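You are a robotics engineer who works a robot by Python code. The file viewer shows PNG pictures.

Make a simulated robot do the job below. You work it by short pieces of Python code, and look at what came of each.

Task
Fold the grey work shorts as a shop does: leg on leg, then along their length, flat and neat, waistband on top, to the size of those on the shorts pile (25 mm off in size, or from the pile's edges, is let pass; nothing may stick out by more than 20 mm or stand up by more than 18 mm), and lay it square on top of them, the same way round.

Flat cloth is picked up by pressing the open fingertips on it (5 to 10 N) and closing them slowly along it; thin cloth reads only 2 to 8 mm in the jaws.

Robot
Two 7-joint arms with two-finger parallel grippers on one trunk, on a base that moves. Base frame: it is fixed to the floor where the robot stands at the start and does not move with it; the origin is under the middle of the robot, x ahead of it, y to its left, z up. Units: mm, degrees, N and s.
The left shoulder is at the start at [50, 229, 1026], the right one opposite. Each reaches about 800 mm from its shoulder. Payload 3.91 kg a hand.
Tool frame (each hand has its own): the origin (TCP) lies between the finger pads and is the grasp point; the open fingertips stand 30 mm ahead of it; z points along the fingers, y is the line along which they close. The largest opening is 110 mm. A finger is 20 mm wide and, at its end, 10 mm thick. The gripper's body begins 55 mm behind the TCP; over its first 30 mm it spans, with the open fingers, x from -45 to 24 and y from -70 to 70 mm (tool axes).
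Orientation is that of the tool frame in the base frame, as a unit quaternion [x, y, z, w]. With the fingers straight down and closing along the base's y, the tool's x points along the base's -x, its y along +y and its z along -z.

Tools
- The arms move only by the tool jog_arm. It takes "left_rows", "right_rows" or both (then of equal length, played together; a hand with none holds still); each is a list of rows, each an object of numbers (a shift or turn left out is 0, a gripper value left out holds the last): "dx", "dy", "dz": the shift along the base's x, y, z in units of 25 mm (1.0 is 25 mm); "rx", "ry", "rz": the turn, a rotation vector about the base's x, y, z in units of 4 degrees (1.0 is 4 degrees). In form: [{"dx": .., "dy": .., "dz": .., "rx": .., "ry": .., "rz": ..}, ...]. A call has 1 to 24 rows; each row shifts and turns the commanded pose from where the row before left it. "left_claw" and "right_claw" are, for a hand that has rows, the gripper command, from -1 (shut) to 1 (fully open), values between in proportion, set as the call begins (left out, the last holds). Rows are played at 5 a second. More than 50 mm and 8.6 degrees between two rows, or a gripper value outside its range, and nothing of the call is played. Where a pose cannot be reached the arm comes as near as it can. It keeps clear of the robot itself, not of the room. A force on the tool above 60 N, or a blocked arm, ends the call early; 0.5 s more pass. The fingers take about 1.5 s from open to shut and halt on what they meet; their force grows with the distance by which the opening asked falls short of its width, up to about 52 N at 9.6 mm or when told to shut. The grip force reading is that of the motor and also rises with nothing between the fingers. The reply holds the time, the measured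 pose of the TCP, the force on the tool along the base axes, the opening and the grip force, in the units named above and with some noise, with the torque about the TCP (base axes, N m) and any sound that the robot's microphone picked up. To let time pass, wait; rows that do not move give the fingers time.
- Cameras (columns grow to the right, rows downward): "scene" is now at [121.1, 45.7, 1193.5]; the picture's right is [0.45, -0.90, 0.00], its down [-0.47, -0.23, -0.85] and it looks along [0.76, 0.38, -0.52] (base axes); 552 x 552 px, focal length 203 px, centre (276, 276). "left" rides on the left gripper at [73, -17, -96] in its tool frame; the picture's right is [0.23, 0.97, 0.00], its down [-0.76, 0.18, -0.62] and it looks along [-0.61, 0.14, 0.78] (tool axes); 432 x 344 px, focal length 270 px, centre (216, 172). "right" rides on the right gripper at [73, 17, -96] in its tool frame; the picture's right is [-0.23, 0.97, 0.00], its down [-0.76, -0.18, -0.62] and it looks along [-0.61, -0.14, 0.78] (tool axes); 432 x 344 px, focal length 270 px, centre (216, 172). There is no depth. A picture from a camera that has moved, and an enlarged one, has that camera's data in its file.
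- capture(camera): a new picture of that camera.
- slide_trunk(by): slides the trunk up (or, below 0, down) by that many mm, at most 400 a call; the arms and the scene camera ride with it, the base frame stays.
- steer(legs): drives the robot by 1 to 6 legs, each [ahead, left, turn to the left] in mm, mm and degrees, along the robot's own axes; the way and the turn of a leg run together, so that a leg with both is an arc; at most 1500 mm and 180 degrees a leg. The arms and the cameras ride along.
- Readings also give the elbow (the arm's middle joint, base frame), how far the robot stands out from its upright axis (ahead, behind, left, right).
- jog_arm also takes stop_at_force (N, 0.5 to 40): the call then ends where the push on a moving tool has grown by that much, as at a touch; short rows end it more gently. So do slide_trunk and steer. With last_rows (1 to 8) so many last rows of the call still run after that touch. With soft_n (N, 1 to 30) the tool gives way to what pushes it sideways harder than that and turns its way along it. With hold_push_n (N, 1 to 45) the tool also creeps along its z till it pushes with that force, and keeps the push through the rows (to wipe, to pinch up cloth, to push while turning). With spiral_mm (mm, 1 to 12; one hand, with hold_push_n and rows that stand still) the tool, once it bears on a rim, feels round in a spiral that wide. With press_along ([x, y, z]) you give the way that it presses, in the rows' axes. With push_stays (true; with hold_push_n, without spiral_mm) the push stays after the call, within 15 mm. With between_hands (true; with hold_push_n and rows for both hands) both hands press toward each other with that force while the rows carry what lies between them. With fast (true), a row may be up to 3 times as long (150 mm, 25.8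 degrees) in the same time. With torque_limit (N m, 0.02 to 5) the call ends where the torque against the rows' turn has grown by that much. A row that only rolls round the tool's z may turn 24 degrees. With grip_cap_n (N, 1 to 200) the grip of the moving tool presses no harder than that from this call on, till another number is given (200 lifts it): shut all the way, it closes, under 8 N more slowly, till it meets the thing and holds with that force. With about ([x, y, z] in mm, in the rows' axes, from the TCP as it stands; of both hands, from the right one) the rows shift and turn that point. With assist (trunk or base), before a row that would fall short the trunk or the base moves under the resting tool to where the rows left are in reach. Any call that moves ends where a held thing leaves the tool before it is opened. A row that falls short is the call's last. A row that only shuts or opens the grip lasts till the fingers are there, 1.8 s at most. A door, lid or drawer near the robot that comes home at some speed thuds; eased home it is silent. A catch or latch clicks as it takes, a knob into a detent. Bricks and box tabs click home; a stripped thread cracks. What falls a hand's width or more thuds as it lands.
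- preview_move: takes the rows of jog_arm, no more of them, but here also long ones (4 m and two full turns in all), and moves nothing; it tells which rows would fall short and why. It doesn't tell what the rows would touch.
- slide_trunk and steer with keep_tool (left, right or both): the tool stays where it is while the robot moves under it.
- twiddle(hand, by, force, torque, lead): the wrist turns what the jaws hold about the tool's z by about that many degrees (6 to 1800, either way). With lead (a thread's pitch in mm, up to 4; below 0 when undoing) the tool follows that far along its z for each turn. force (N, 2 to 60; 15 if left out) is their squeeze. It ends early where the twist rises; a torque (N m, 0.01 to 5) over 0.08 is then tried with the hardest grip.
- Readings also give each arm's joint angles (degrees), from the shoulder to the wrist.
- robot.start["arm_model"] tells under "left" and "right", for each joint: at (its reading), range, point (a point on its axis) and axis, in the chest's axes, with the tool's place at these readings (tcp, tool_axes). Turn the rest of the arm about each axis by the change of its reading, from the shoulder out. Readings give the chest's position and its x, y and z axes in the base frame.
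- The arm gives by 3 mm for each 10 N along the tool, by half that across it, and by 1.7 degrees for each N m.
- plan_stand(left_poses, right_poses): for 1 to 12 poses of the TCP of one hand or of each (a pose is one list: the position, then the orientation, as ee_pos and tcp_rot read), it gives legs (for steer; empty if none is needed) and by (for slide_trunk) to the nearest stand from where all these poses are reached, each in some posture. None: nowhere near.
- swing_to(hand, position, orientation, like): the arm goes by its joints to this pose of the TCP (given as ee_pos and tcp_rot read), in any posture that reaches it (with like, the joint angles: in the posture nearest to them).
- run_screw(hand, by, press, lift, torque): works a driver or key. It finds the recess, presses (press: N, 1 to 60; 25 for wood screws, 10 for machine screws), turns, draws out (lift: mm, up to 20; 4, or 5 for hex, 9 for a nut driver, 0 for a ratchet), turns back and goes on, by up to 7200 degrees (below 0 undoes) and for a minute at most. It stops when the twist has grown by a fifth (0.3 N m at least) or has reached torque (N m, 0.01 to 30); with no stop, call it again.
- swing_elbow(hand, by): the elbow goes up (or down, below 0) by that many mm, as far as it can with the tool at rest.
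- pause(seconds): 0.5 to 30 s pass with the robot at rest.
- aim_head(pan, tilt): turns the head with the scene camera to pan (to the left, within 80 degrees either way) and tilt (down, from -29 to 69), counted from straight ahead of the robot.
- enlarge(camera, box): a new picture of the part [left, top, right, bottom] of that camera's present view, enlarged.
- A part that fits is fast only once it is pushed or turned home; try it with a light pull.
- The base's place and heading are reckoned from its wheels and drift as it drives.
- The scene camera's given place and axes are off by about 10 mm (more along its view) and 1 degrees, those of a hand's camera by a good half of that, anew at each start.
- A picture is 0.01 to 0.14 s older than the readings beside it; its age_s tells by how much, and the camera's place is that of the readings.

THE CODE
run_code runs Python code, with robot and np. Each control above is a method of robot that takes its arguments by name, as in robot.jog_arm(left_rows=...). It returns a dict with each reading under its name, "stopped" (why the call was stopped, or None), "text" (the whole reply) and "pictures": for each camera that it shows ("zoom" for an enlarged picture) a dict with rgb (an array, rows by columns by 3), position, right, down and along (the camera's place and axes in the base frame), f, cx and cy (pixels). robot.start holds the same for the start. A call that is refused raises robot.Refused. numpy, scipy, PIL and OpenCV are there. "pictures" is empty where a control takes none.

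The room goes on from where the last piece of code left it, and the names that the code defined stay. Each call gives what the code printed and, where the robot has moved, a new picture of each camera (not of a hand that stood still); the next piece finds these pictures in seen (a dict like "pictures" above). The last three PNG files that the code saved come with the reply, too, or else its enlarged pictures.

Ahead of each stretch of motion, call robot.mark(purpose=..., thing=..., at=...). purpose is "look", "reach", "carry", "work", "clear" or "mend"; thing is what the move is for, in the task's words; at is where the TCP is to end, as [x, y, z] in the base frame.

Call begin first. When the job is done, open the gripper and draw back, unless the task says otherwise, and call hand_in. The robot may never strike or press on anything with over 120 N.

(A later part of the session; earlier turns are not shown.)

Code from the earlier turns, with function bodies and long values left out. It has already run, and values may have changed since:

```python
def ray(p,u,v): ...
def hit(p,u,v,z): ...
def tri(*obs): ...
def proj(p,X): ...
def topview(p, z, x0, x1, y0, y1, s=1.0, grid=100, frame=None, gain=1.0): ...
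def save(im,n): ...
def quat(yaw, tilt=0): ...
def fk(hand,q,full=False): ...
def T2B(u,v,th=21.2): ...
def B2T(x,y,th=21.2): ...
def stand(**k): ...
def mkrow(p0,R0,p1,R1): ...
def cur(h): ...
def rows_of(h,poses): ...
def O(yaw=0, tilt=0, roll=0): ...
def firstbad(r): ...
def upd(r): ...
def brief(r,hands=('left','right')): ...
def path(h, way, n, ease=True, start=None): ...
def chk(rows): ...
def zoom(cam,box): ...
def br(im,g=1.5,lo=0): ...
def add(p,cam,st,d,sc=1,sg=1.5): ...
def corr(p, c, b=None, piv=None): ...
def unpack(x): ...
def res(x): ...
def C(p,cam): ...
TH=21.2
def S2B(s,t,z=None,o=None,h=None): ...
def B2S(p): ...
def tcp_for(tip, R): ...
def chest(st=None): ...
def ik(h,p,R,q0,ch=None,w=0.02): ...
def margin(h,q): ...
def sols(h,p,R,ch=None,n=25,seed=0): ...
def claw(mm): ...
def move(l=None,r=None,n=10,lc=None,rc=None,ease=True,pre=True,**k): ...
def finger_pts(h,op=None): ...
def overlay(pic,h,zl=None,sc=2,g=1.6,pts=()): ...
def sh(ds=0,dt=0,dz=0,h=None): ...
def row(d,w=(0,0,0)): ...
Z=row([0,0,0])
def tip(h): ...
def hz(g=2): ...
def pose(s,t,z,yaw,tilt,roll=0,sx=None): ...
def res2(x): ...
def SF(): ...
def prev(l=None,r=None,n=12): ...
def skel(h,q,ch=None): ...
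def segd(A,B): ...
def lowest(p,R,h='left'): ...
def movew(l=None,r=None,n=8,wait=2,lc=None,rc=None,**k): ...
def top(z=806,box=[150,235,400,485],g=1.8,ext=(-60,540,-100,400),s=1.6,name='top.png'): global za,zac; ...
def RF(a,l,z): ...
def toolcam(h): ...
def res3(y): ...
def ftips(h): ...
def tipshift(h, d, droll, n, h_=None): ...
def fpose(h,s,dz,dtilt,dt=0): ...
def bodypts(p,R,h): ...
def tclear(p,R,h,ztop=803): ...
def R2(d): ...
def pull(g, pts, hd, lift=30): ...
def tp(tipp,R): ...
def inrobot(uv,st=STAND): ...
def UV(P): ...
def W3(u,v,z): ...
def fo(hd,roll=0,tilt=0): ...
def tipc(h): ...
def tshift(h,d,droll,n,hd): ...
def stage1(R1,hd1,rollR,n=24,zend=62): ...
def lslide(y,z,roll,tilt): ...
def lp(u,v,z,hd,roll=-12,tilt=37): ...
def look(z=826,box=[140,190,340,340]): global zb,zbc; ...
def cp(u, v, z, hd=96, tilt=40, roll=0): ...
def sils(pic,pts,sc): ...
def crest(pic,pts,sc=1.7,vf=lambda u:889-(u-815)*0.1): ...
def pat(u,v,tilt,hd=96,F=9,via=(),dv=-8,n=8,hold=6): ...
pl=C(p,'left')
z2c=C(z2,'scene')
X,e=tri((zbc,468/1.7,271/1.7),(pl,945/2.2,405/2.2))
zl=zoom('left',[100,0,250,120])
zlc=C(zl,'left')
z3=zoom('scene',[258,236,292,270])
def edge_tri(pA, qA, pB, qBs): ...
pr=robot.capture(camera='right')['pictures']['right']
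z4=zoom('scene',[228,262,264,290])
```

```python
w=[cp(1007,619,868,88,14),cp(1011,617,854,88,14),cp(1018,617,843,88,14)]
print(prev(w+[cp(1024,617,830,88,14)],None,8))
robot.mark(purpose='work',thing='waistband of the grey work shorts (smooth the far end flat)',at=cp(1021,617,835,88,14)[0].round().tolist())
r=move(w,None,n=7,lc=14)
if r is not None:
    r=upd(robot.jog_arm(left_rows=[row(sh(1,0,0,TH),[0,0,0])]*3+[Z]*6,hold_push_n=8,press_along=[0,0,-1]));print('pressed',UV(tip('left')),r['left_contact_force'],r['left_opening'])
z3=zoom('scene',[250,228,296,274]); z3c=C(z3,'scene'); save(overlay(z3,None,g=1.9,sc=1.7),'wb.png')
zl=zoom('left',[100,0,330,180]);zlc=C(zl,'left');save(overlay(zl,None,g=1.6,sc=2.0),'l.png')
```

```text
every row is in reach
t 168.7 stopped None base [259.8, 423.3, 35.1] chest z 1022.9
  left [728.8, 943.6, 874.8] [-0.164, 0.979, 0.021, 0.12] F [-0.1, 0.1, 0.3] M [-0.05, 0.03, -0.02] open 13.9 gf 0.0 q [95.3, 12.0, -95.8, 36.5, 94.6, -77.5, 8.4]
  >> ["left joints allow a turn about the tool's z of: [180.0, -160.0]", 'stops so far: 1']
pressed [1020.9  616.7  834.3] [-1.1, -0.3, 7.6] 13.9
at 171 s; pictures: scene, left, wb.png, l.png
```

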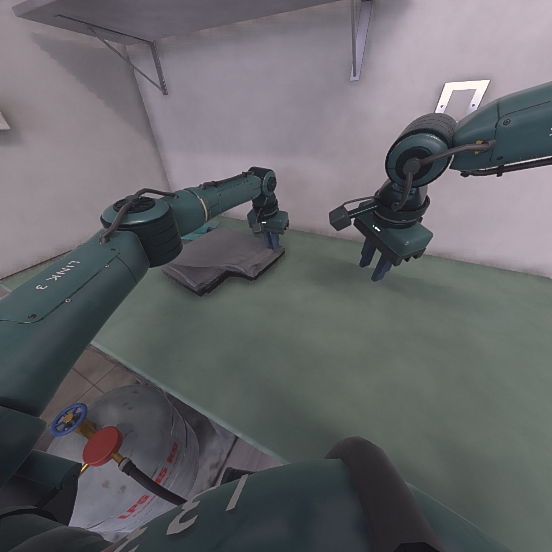

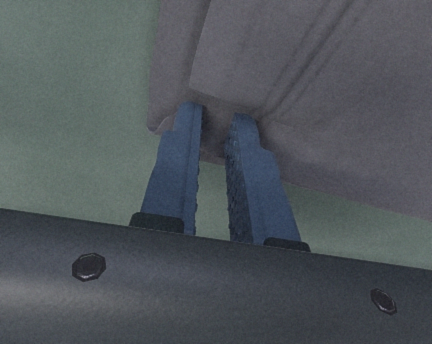

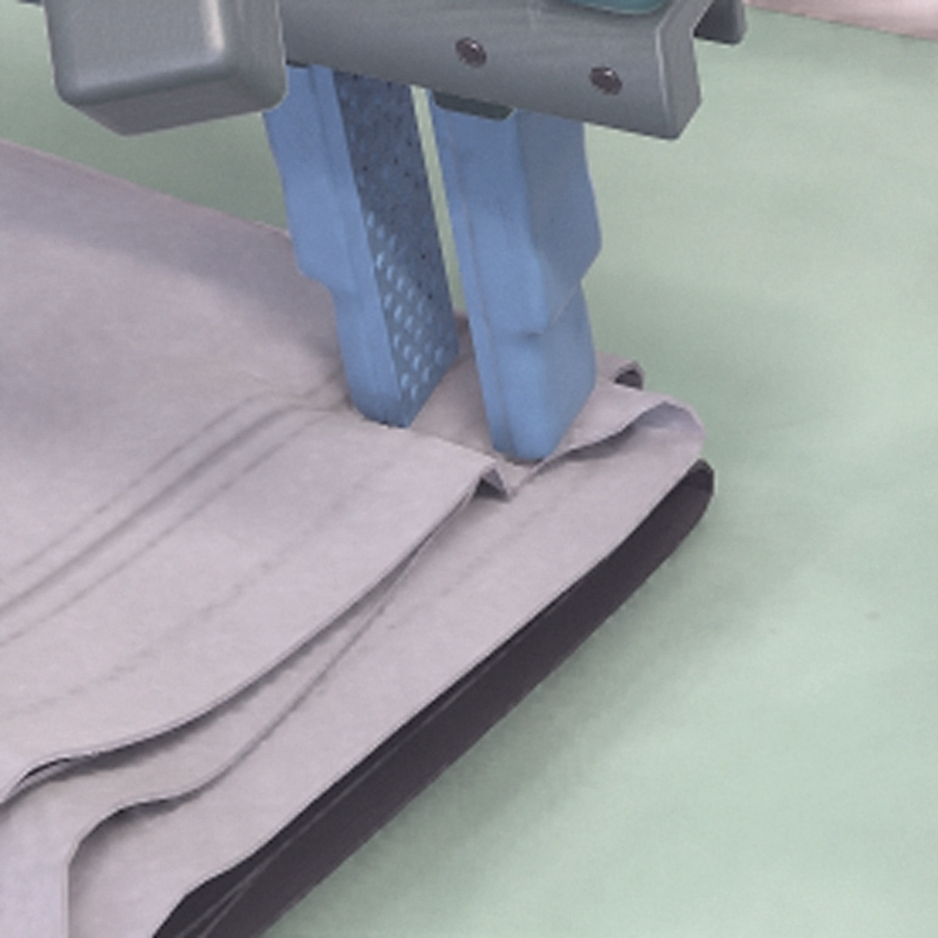

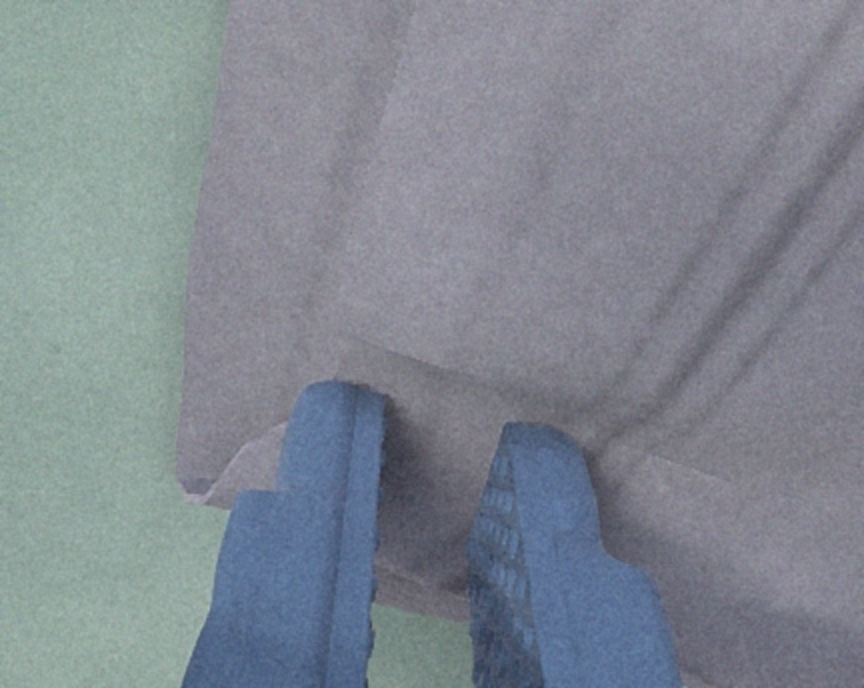

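```python
robot.mark(purpose='reach',thing='waistband of the grey work shorts (near end)',at=lp(885,645,885,88,0,0)[0].round().tolist())
r=move([cp(1021,617,858,88,14),cp(990,625,885,88,10),lp(885,645,888,88,0,0)],None,n=10)
p=robot.capture(camera='left')['pictures']['left']; pl=C(p,'left');save(overlay(p,None,g=1.6,sc=2.2),'l.png')
z2=zoom('scene',[225,232,295,292]); z2c=C(z2,'scene'); save(overlay(z2,None,g=1.9,sc=1.7),'wb.png')
zl=zoom('left',[90,0,330,190]);zlc=C(zl,'left');save(overlay(zl,None,g=1.6,sc=2.0),'l2.png')
print(UV(tipc('left')))
```

```text
t 173.2 stopped None base [259.8, 423.3, 35.1] chest z 1023.0
  left [591.8, 921.6, 913.4] [-0.168, 0.986, -0.001, -0.001] F [0.0, -0.1, -0.2] M [0.02, 0.0, 0.0] open 13.9 gf 0.1 q [102.0, 34.4, -95.0, 73.0, 99.1, -94.6, 22.8]
  >> ["left joints allow a turn about the tool's z of: [190.0, -150.0]", 'stops so far: 1']
[885.  645.2 883.4]
at 173 s; pictures: scene, left, l.png, wb.png, l2.png
```

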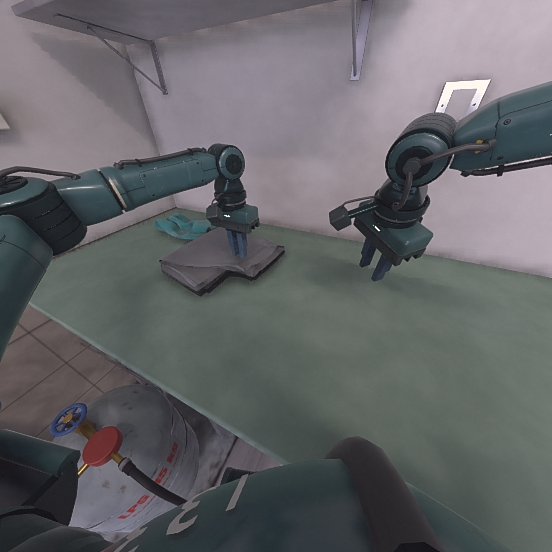

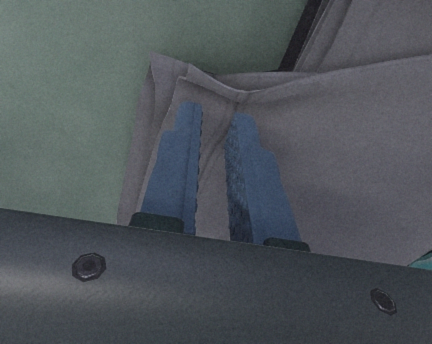

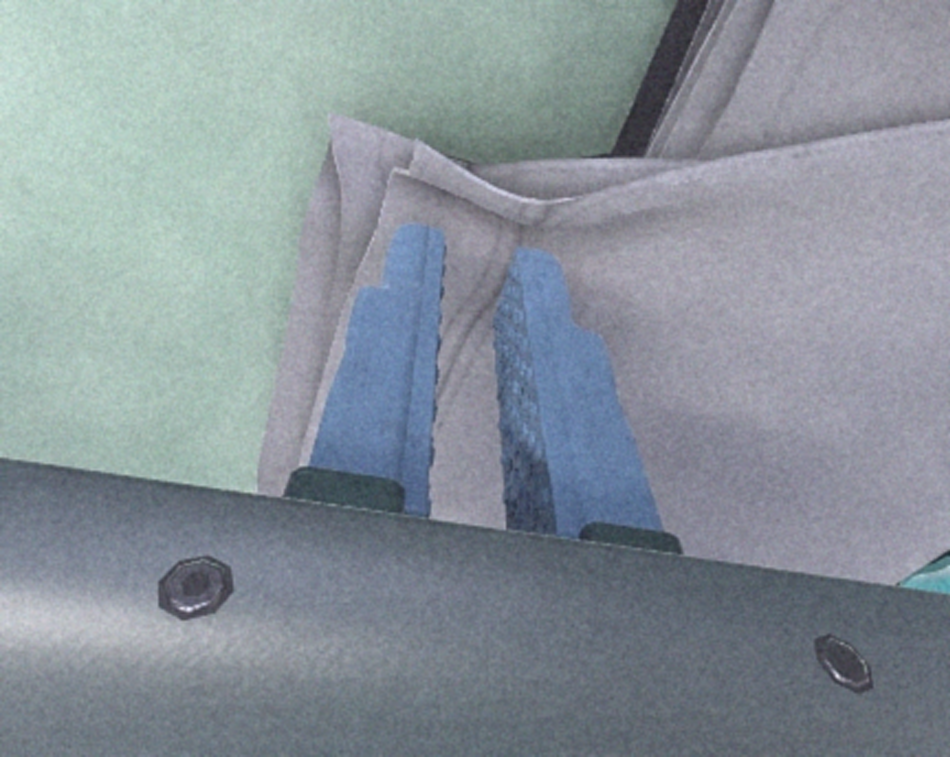

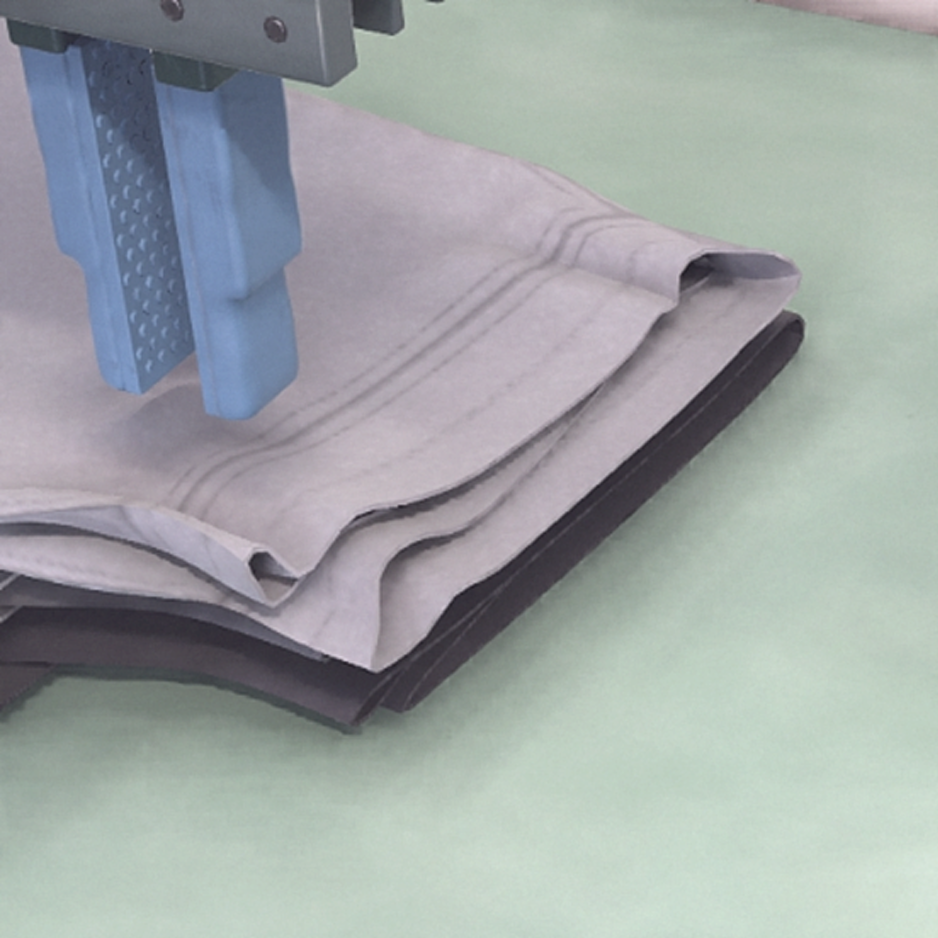

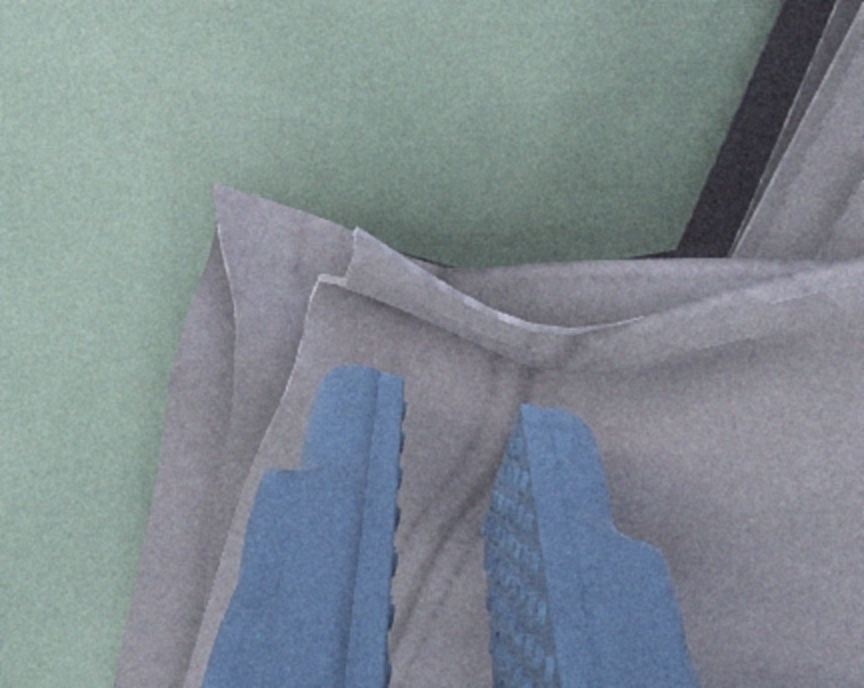

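```python
for a,b in [((373,668),(215,184)),((272,605),(318,278)),((247,560),(356,229)),((255,549),(350,262)),((130,507),(555,328)),((128,507),(575,326)),((378,590),(218,226))]:
    X,e=tri((z2c,a[0]/1.7,a[1]/1.7),(zlc,b[0]/2,b[1]/2));print(a,UV(X),e)
print(UV(zlc['position']))
z3=zoom('scene',[258,236,292,270]); z3c=C(z3,'scene'); save(overlay(z3,None,g=1.9,sc=1.7),'wb2.png')
look(826,[140,195,310,330])
```

```text
(373, 668) [869.9 603.5 836.4] [1.0, 1.0]
(272, 605) [874.7 624.8 845.1] [3.4, 3.4]
(247, 560) [865.1 627.3 859.5] [1.0, 1.0]
(255, 549) [869.4 627.5 859.6] [0.4, 0.4]
(130, 507) [873.  659.7 858.5] [0.1, 0.1]
(128, 507) [873.4 662.  857.2] [1.3, 1.3]
(378, 590) [873.3 605.2 851.6] [3.4, 3.4]
[ 820.   632.3 1002. ]
at 173 s; pictures: wb2.png, s.png, top.png
```

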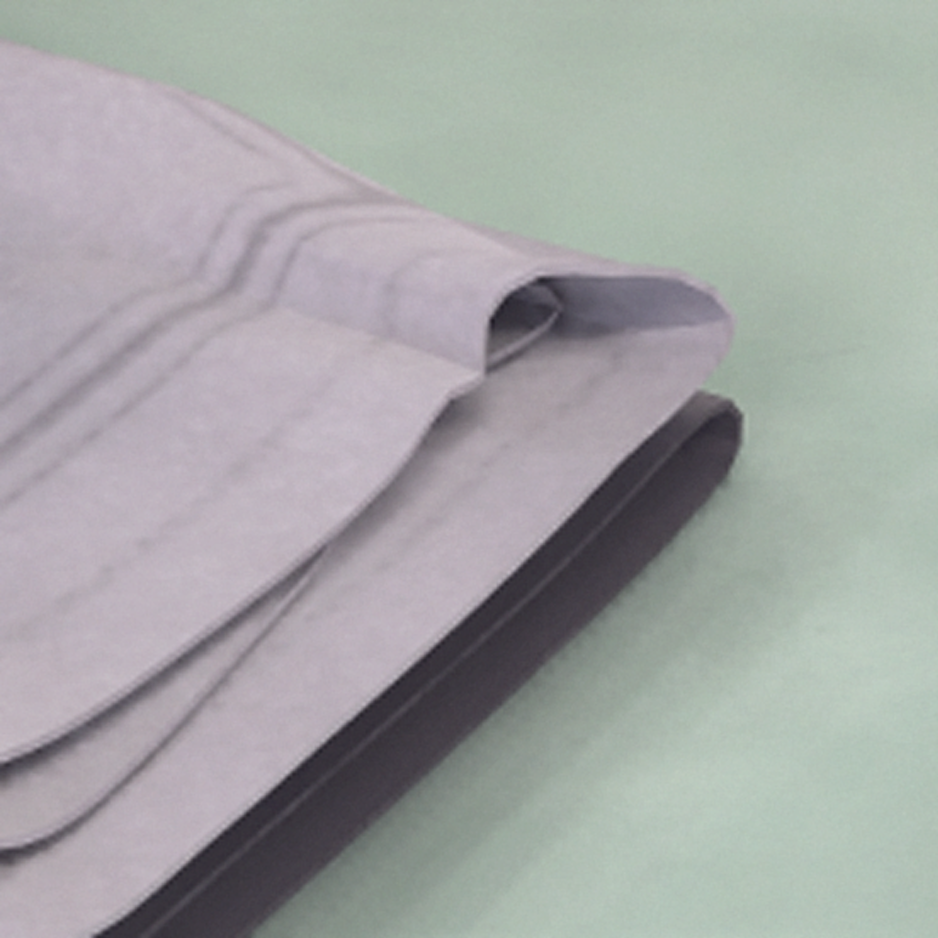

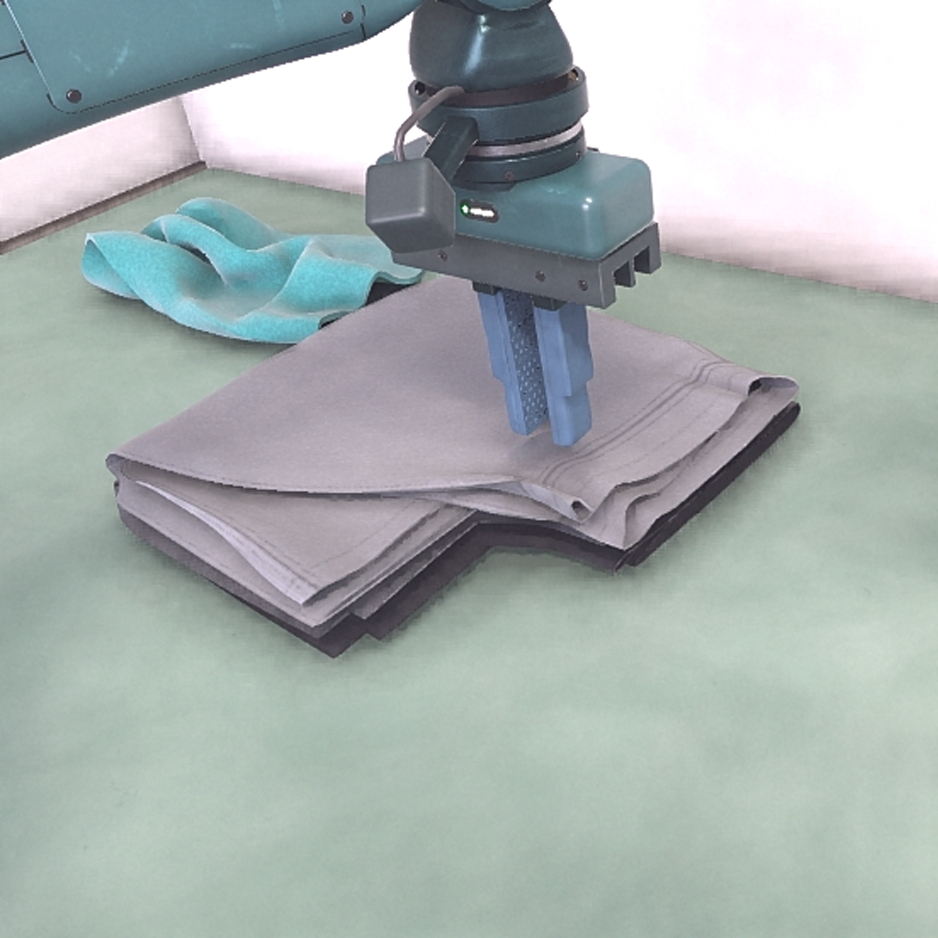

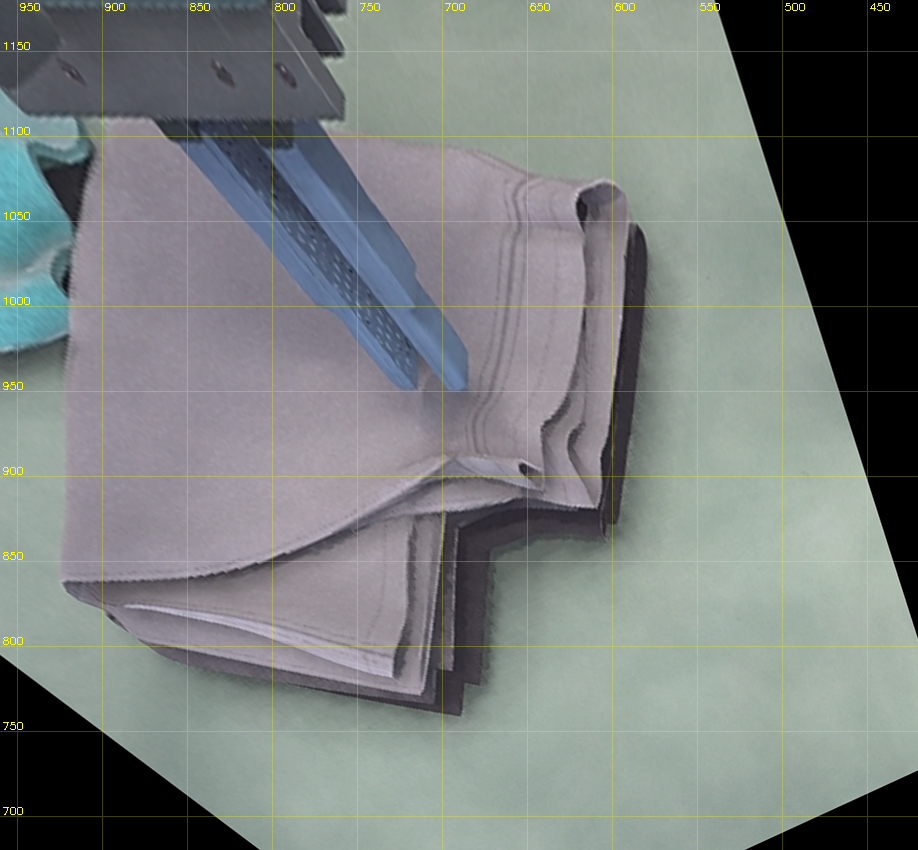

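```python
def on_v(pic,q,v,sc=1.7):
    o,d=ray(pic,q[0]/sc,q[1]/sc);a=UV(o);b=UV(o+d*1000);t=(v-a[1])/(b[1]-a[1]);return np.round(a+t*(b-a),1)
print('far ridge',on_v(z3c,(540,275),600),on_v(z3c,(490,310),600),on_v(z3c,(483,375),600),on_v(z3c,(733,320),585))
print('near hump',on_v(z2c,(355,516),620),on_v(z2c,(400,548),607))
w=[lp(877,646,868,90,0,0),lp(873,646,855,90,0,0),lp(868,646,844,90,0,0)]
robot.mark(purpose='work',thing='waistband of the grey work shorts (press the near seam end flat)',at=lp(868,646,835,90,0,0)[0].round().tolist())
r=move(w,None,n=6)
if r is not None:
    r=upd(robot.jog_arm(left_rows=[Z]*8,hold_push_n=8,press_along=[0,0,-1]));print('pressed',UV(tipc('left')),r['left_contact_force'],r['left_opening'])
z2=zoom('scene',[225,232,295,292]); z2c=C(z2,'scene'); save(overlay(z2,None,g=1.9,sc=1.7),'wb.png')
zl=zoom('left',[90,0,330,190]);zlc=C(zl,'left');save(overlay(zl,None,g=1.6,sc=2.0),'l2.png')
```

```text
far ridge [1024.5  600.   852.5] [1010.8  600.   855.1] [1008.7  600.   847.6] [1047.3  585.   838. ]
near hump [895.4 620.  853.3] [891.1 607.  851.8]
t 174.6 stopped None base [259.7, 423.3, 35.1] chest z 1022.7
  left [575.9, 916.8, 874.2] [-0.184, 0.983, -0.001, -0.001] F [0.4, -0.1, 0.3] M [0.0, 0.07, 0.0] open 13.9 gf 0.1 q [99.6, 38.1, -97.5, 79.8, 97.8, -89.8, 27.3]
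  >> ["left joints allow a turn about the tool's z of: [200.0, -140.0]", 'stops so far: 1']
pressed [868.8 646.5 833.1] [-1.7, 0.3, 9.5] 14.1
at 176 s; pictures: scene, left, wb.png, l2.png
```

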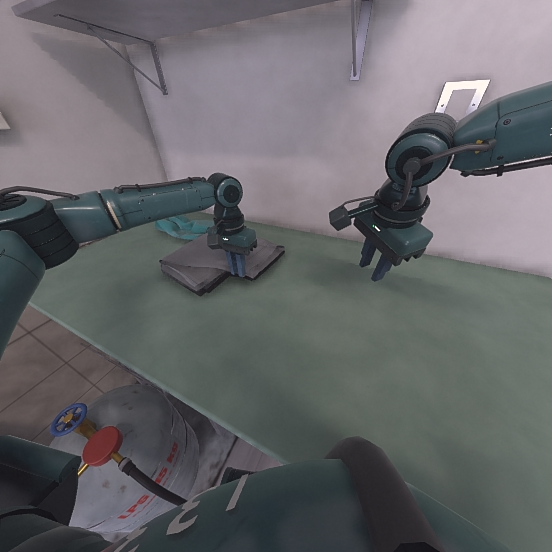

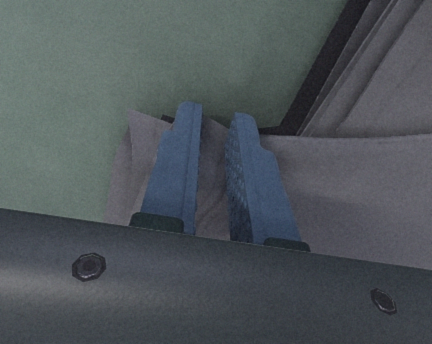

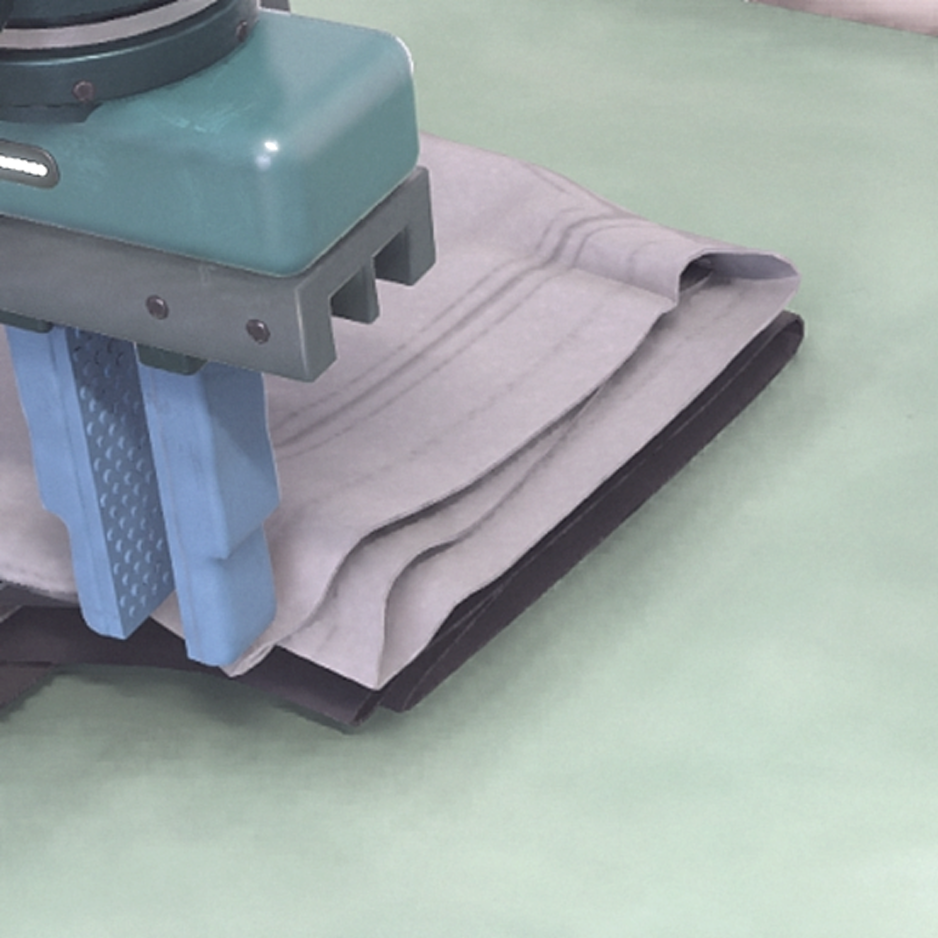

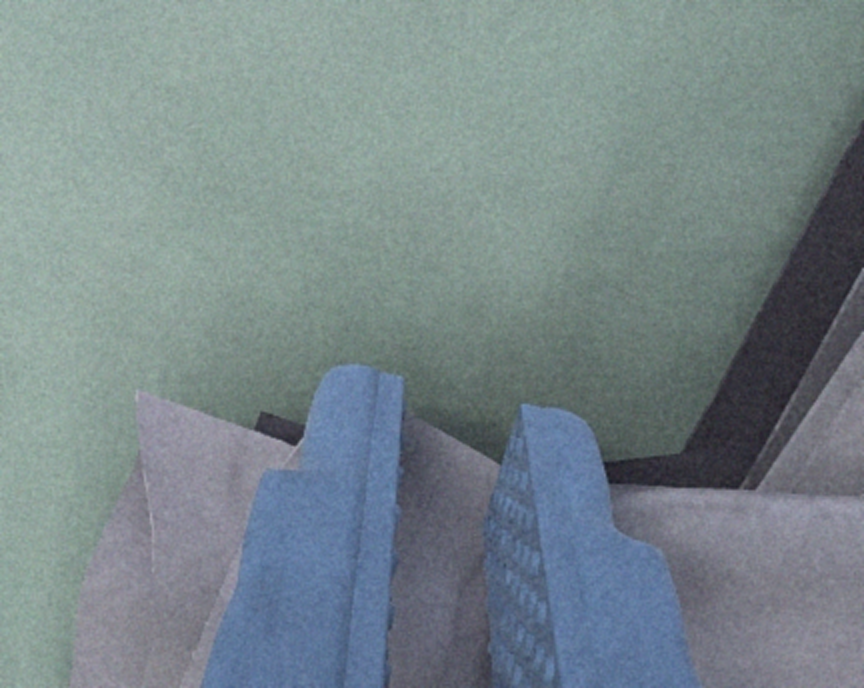

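```python
robot.mark(purpose='reach',thing='waistband of the grey work shorts (hump at the near end)',at=lp(896,626,866,90,0,0)[0].round().tolist())
r=move([lp(868,646,856,90,0,0),lp(880,638,870,90,0,0),lp(896,626,868,90,0,0)],None,n=6)
z2=zoom('scene',[225,232,295,292]); z2c=C(z2,'scene'); save(overlay(z2,None,g=1.9,sc=1.7),'wb.png')
zl=zoom('left',[90,0,330,190]);zlc=C(zl,'left');save(overlay(zl,None,g=1.6,sc=2.0),'l2.png')
```

```text
t 178.0 stopped None base [259.8, 423.3, 35.1] chest z 1022.7
  left [609.2, 906.5, 893.4] [-0.183, 0.983, -0.001, -0.001] F [-0.1, -0.1, 0.1] M [0.02, 0.0, -0.01] open 13.9 gf 0.0 q [99.8, 31.3, -95.4, 71.6, 98.2, -92.5, 26.2]
  >> ["left joints allow a turn about the tool's z of: [190.0, -150.0]", 'stops so far: 1']
at 178 s; pictures: scene, left, wb.png, l2.png
```

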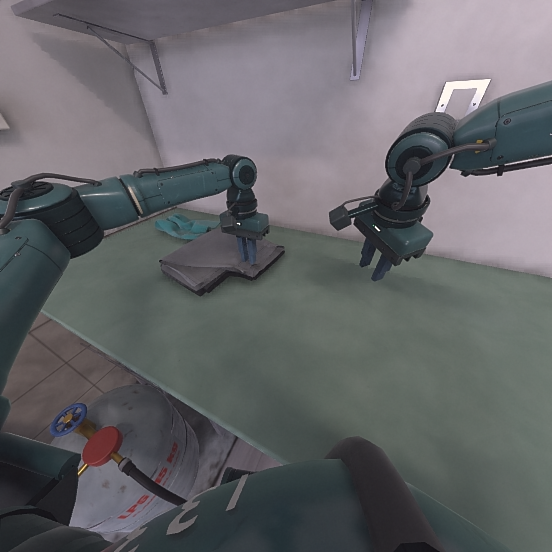

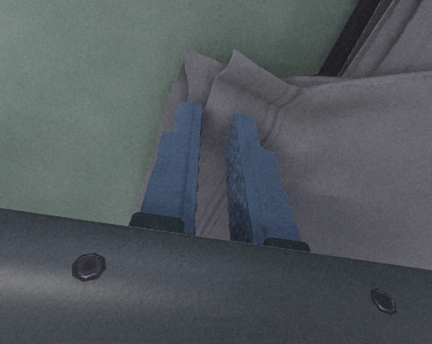

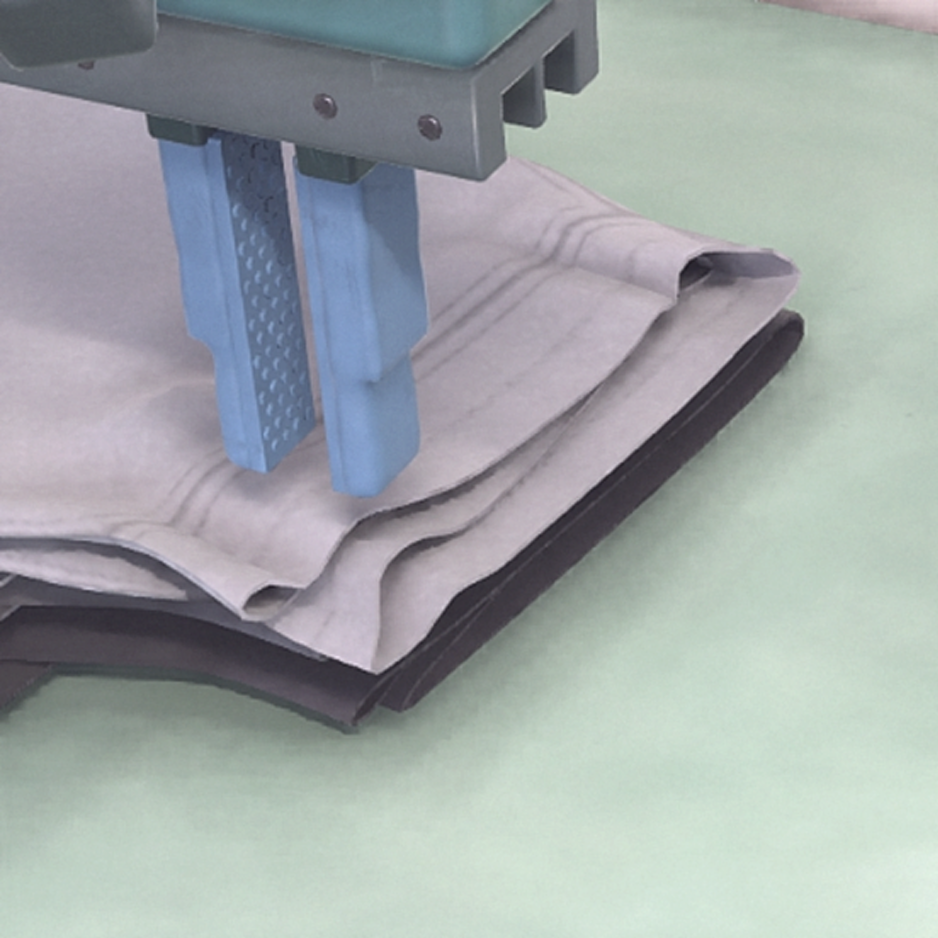

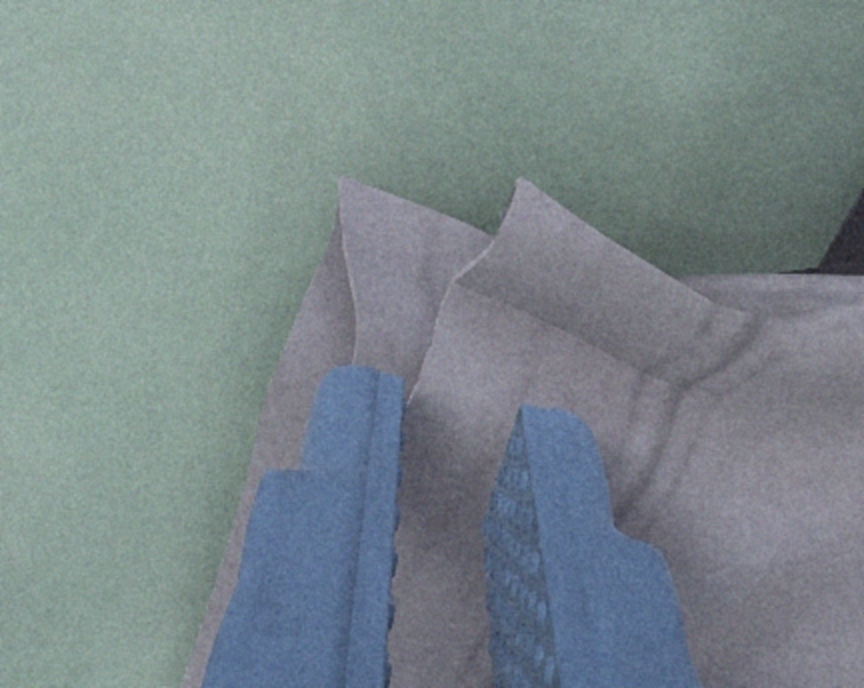

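```python
for a,b in [((373,670),(342,178)),((243,612),(520,178)),((268,585),(493,238)),((305,588),(455,280)),((120,538),(745,312)),((135,522),(735,355)),((356,522),(420,385))]:
    X,e=tri((z2c,a[0]/1.7,a[1]/1.7),(zlc,b[0]/2,b[1]/2));print(a,UV(X),e)
```

```text
(373, 670) [870.6 603.3 835.7] [0.4, 0.4]
(243, 612) [861.2 626.1 849.9] [0.2, 0.2]
(268, 585) [868.6 624.5 852.2] [0.1, 0.1]
(305, 588) [876.9 621.5 846.7] [0.0, 0.0]
(120, 538) [869.8 660.6 852.4] [0.1, 0.1]
(135, 522) [876.2 661.7 852. ] [0.2, 0.2]
(356, 522) [891.1 618.6 854.1] [1.4, 1.4]
at 178 s; pictures: none, as the robot has not moved
```

```python
robot.mark(purpose='work',thing='waistband of the grey work shorts (press the hump flat)',at=lp(892,624,835,90,0,0)[0].round().tolist())
r=move([lp(894,624,853,90,0,0),lp(892,624,843,90,0,0)],None,n=4)
if r is not None:
    r=upd(robot.jog_arm(left_rows=[Z]*8,hold_push_n=8,press_along=[0,0,-1]));print('pressed',UV(tipc('left')),r['left_contact_force'],r['left_opening'])
z2=zoom('scene',[225,232,295,292]); z2c=C(z2,'scene'); save(overlay(z2,None,g=1.9,sc=1.7),'wb.png')
zl=zoom('left',[90,0,330,190]);zlc=C(zl,'left');save(overlay(zl,None,g=1.6,sc=2.0),'l2.png')
```

```text
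t 179.3 stopped None base [259.8, 423.3, 35.1] chest z 1022.7
  left [605.3, 905.2, 873.1] [-0.184, 0.983, -0.001, -0.001] F [-0.1, 0.0, 0.2] M [0.01, -0.01, 0.01] open 13.9 gf 0.1 q [97.9, 32.3, -95.7, 73.7, 96.9, -90.5, 27.2]
  >> ["left joints allow a turn about the tool's z of: [200.0, -140.0]", 'stops so far: 1']
pressed [892.3 624.5 834.8] [-0.7, -0.6, 8.1] 13.9
at 181 s; pictures: scene, left, wb.png, l2.png
```

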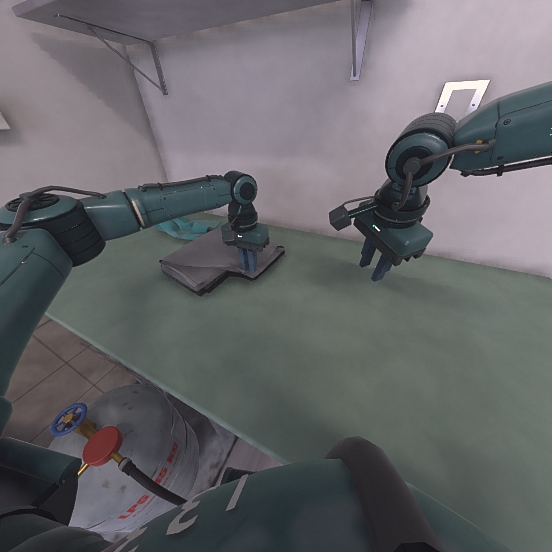

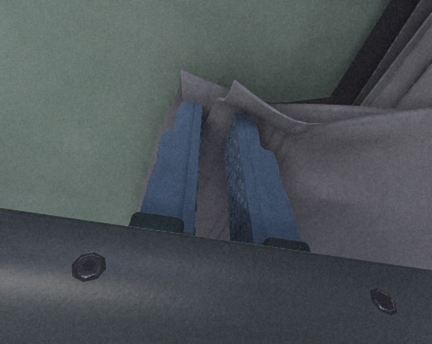

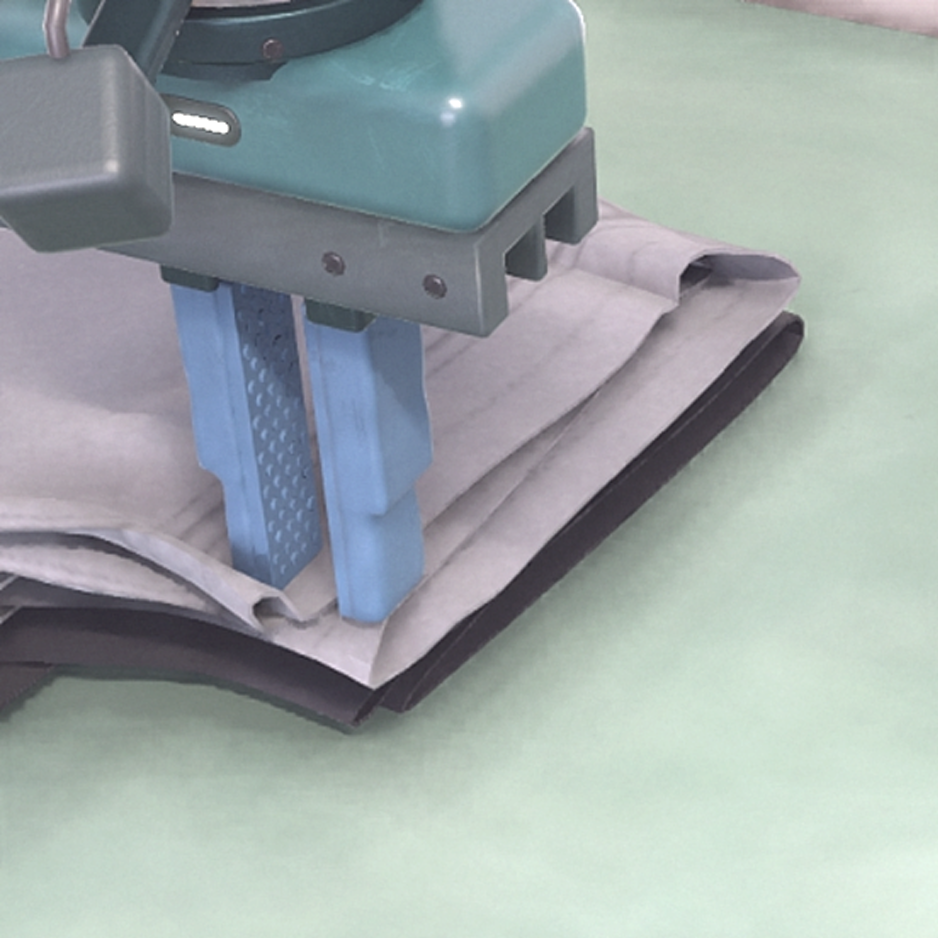

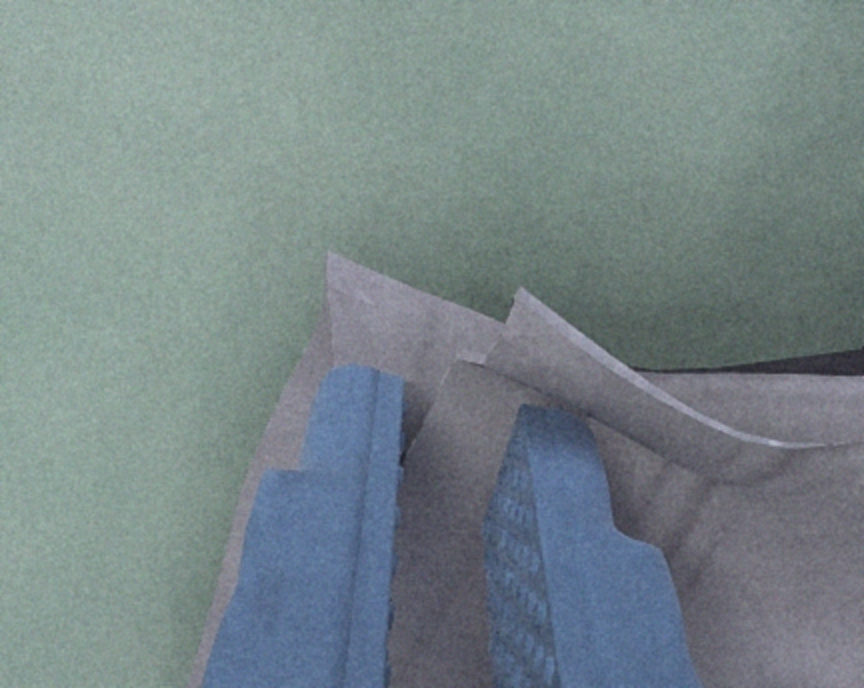

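```python
robot.mark(purpose='reach',thing='waistband of the grey work shorts (far end)',at=cp(1008,617,866,88,14)[0].round().tolist())
r=move([lp(892,624,858,90,0,0),lp(930,622,874,90,0,4),cp(1008,617,868,88,14)],None,n=9)
z2=zoom('scene',[225,232,295,292]); z2c=C(z2,'scene'); save(overlay(z2,None,g=1.9,sc=1.7),'wb.png')
zl=zoom('left',[90,0,330,190]);zlc=C(zl,'left');save(overlay(zl,None,g=1.6,sc=2.0),'l2.png')
```

```text
t 183.5 stopped None base [259.8, 423.2, 35.1] chest z 1022.1
  left [718.5, 940.3, 894.6] [-0.167, 0.979, 0.02, 0.116] F [0.1, 0.1, 0.0] M [-0.03, 0.05, -0.01] open 13.9 gf 0.2 q [96.7, 14.6, -93.1, 41.2, 92.7, -80.7, 11.1]
  >> ["left joints allow a turn about the tool's z of: [180.0, -160.0]", 'stops so far: 1']
at 183 s; pictures: scene, left, wb.png, l2.png
```

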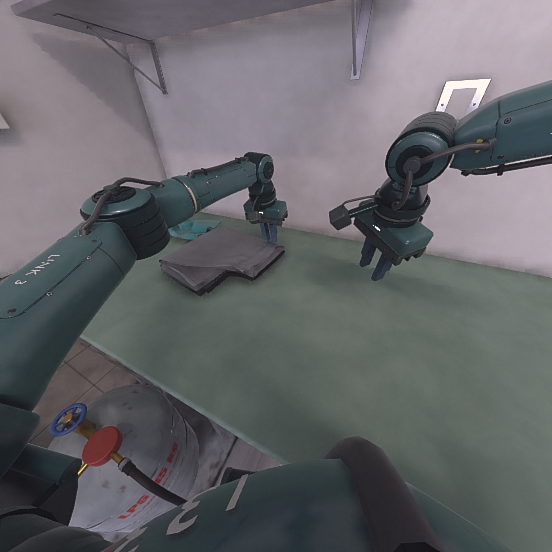

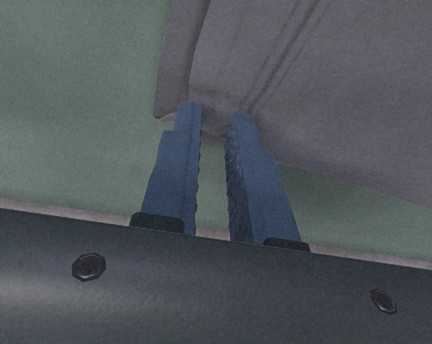

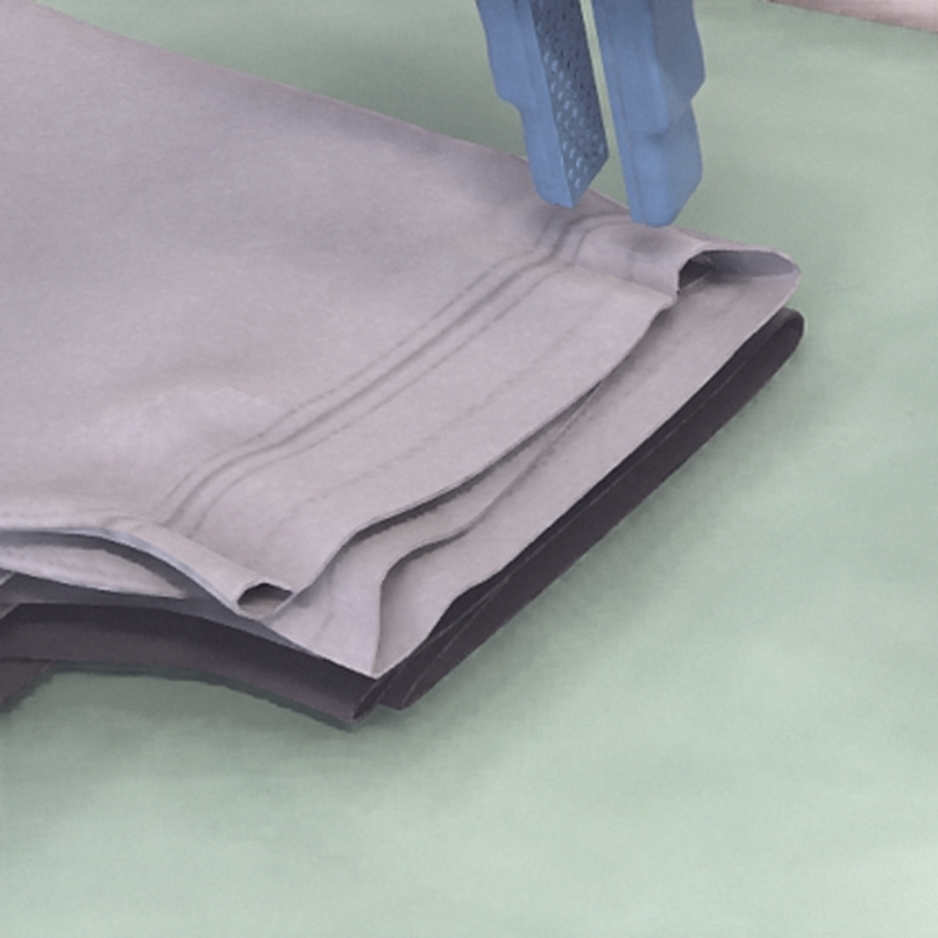

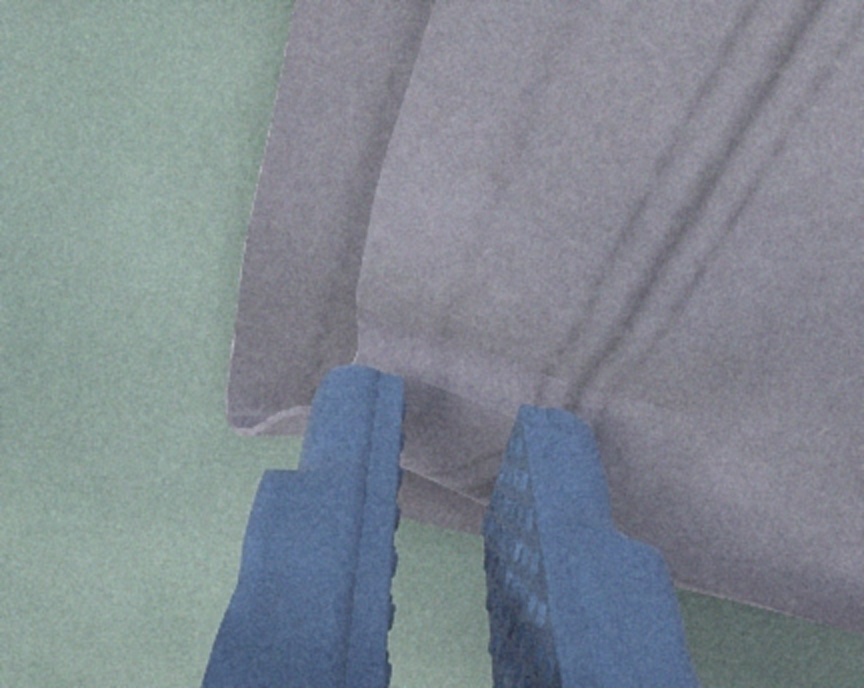

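```python
print(prev([cp(1013,616,855,88,14),cp(1017,615,841,88,14),cp(1031,615,832,88,14)],None,6))
robot.mark(purpose='work',thing='waistband of the grey work shorts (stroke the far end flat)',at=cp(1029,615,836,88,14)[0].round().tolist())
r=move([cp(1013,616,855,88,14),cp(1017,615,840,88,14)],None,n=4)
if r is not None:
    r=upd(robot.jog_arm(left_rows=[Z]*3+[row(sh(2,0,0,TH),[0,0,0])]*6+[Z],hold_push_n=3.5,press_along=[0,0,-1]));print('pressed',UV(tip('left')),r['left_contact_force'],r['left_opening'])
z2=zoom('scene',[225,232,295,292]); z2c=C(z2,'scene'); save(overlay(z2,None,g=1.9,sc=1.7),'wb.png')
zl=zoom('left',[90,0,330,190]);zlc=C(zl,'left');save(overlay(zl,None,g=1.6,sc=2.0),'l2.png')
```

```text
every row is in reach
t 184.7 stopped None base [259.8, 423.3, 35.1] chest z 1022.1
  left [728.8, 942.3, 872.3] [-0.163, 0.979, 0.023, 0.121] F [0.2, 0.1, 0.2] M [-0.04, 0.05, 0.0] open 13.9 gf 0.0 q [94.3, 12.2, -92.9, 37.1, 91.6, -78.3, 8.9]
  >> ["left joints allow a turn about the tool's z of: [180.0, -160.0]", 'stops so far: 1']
pressed [1029.5  615.   834.8] [-1.9, -0.3, 3.3] 13.9
at 187 s; pictures: scene, left, wb.png, l2.png
```

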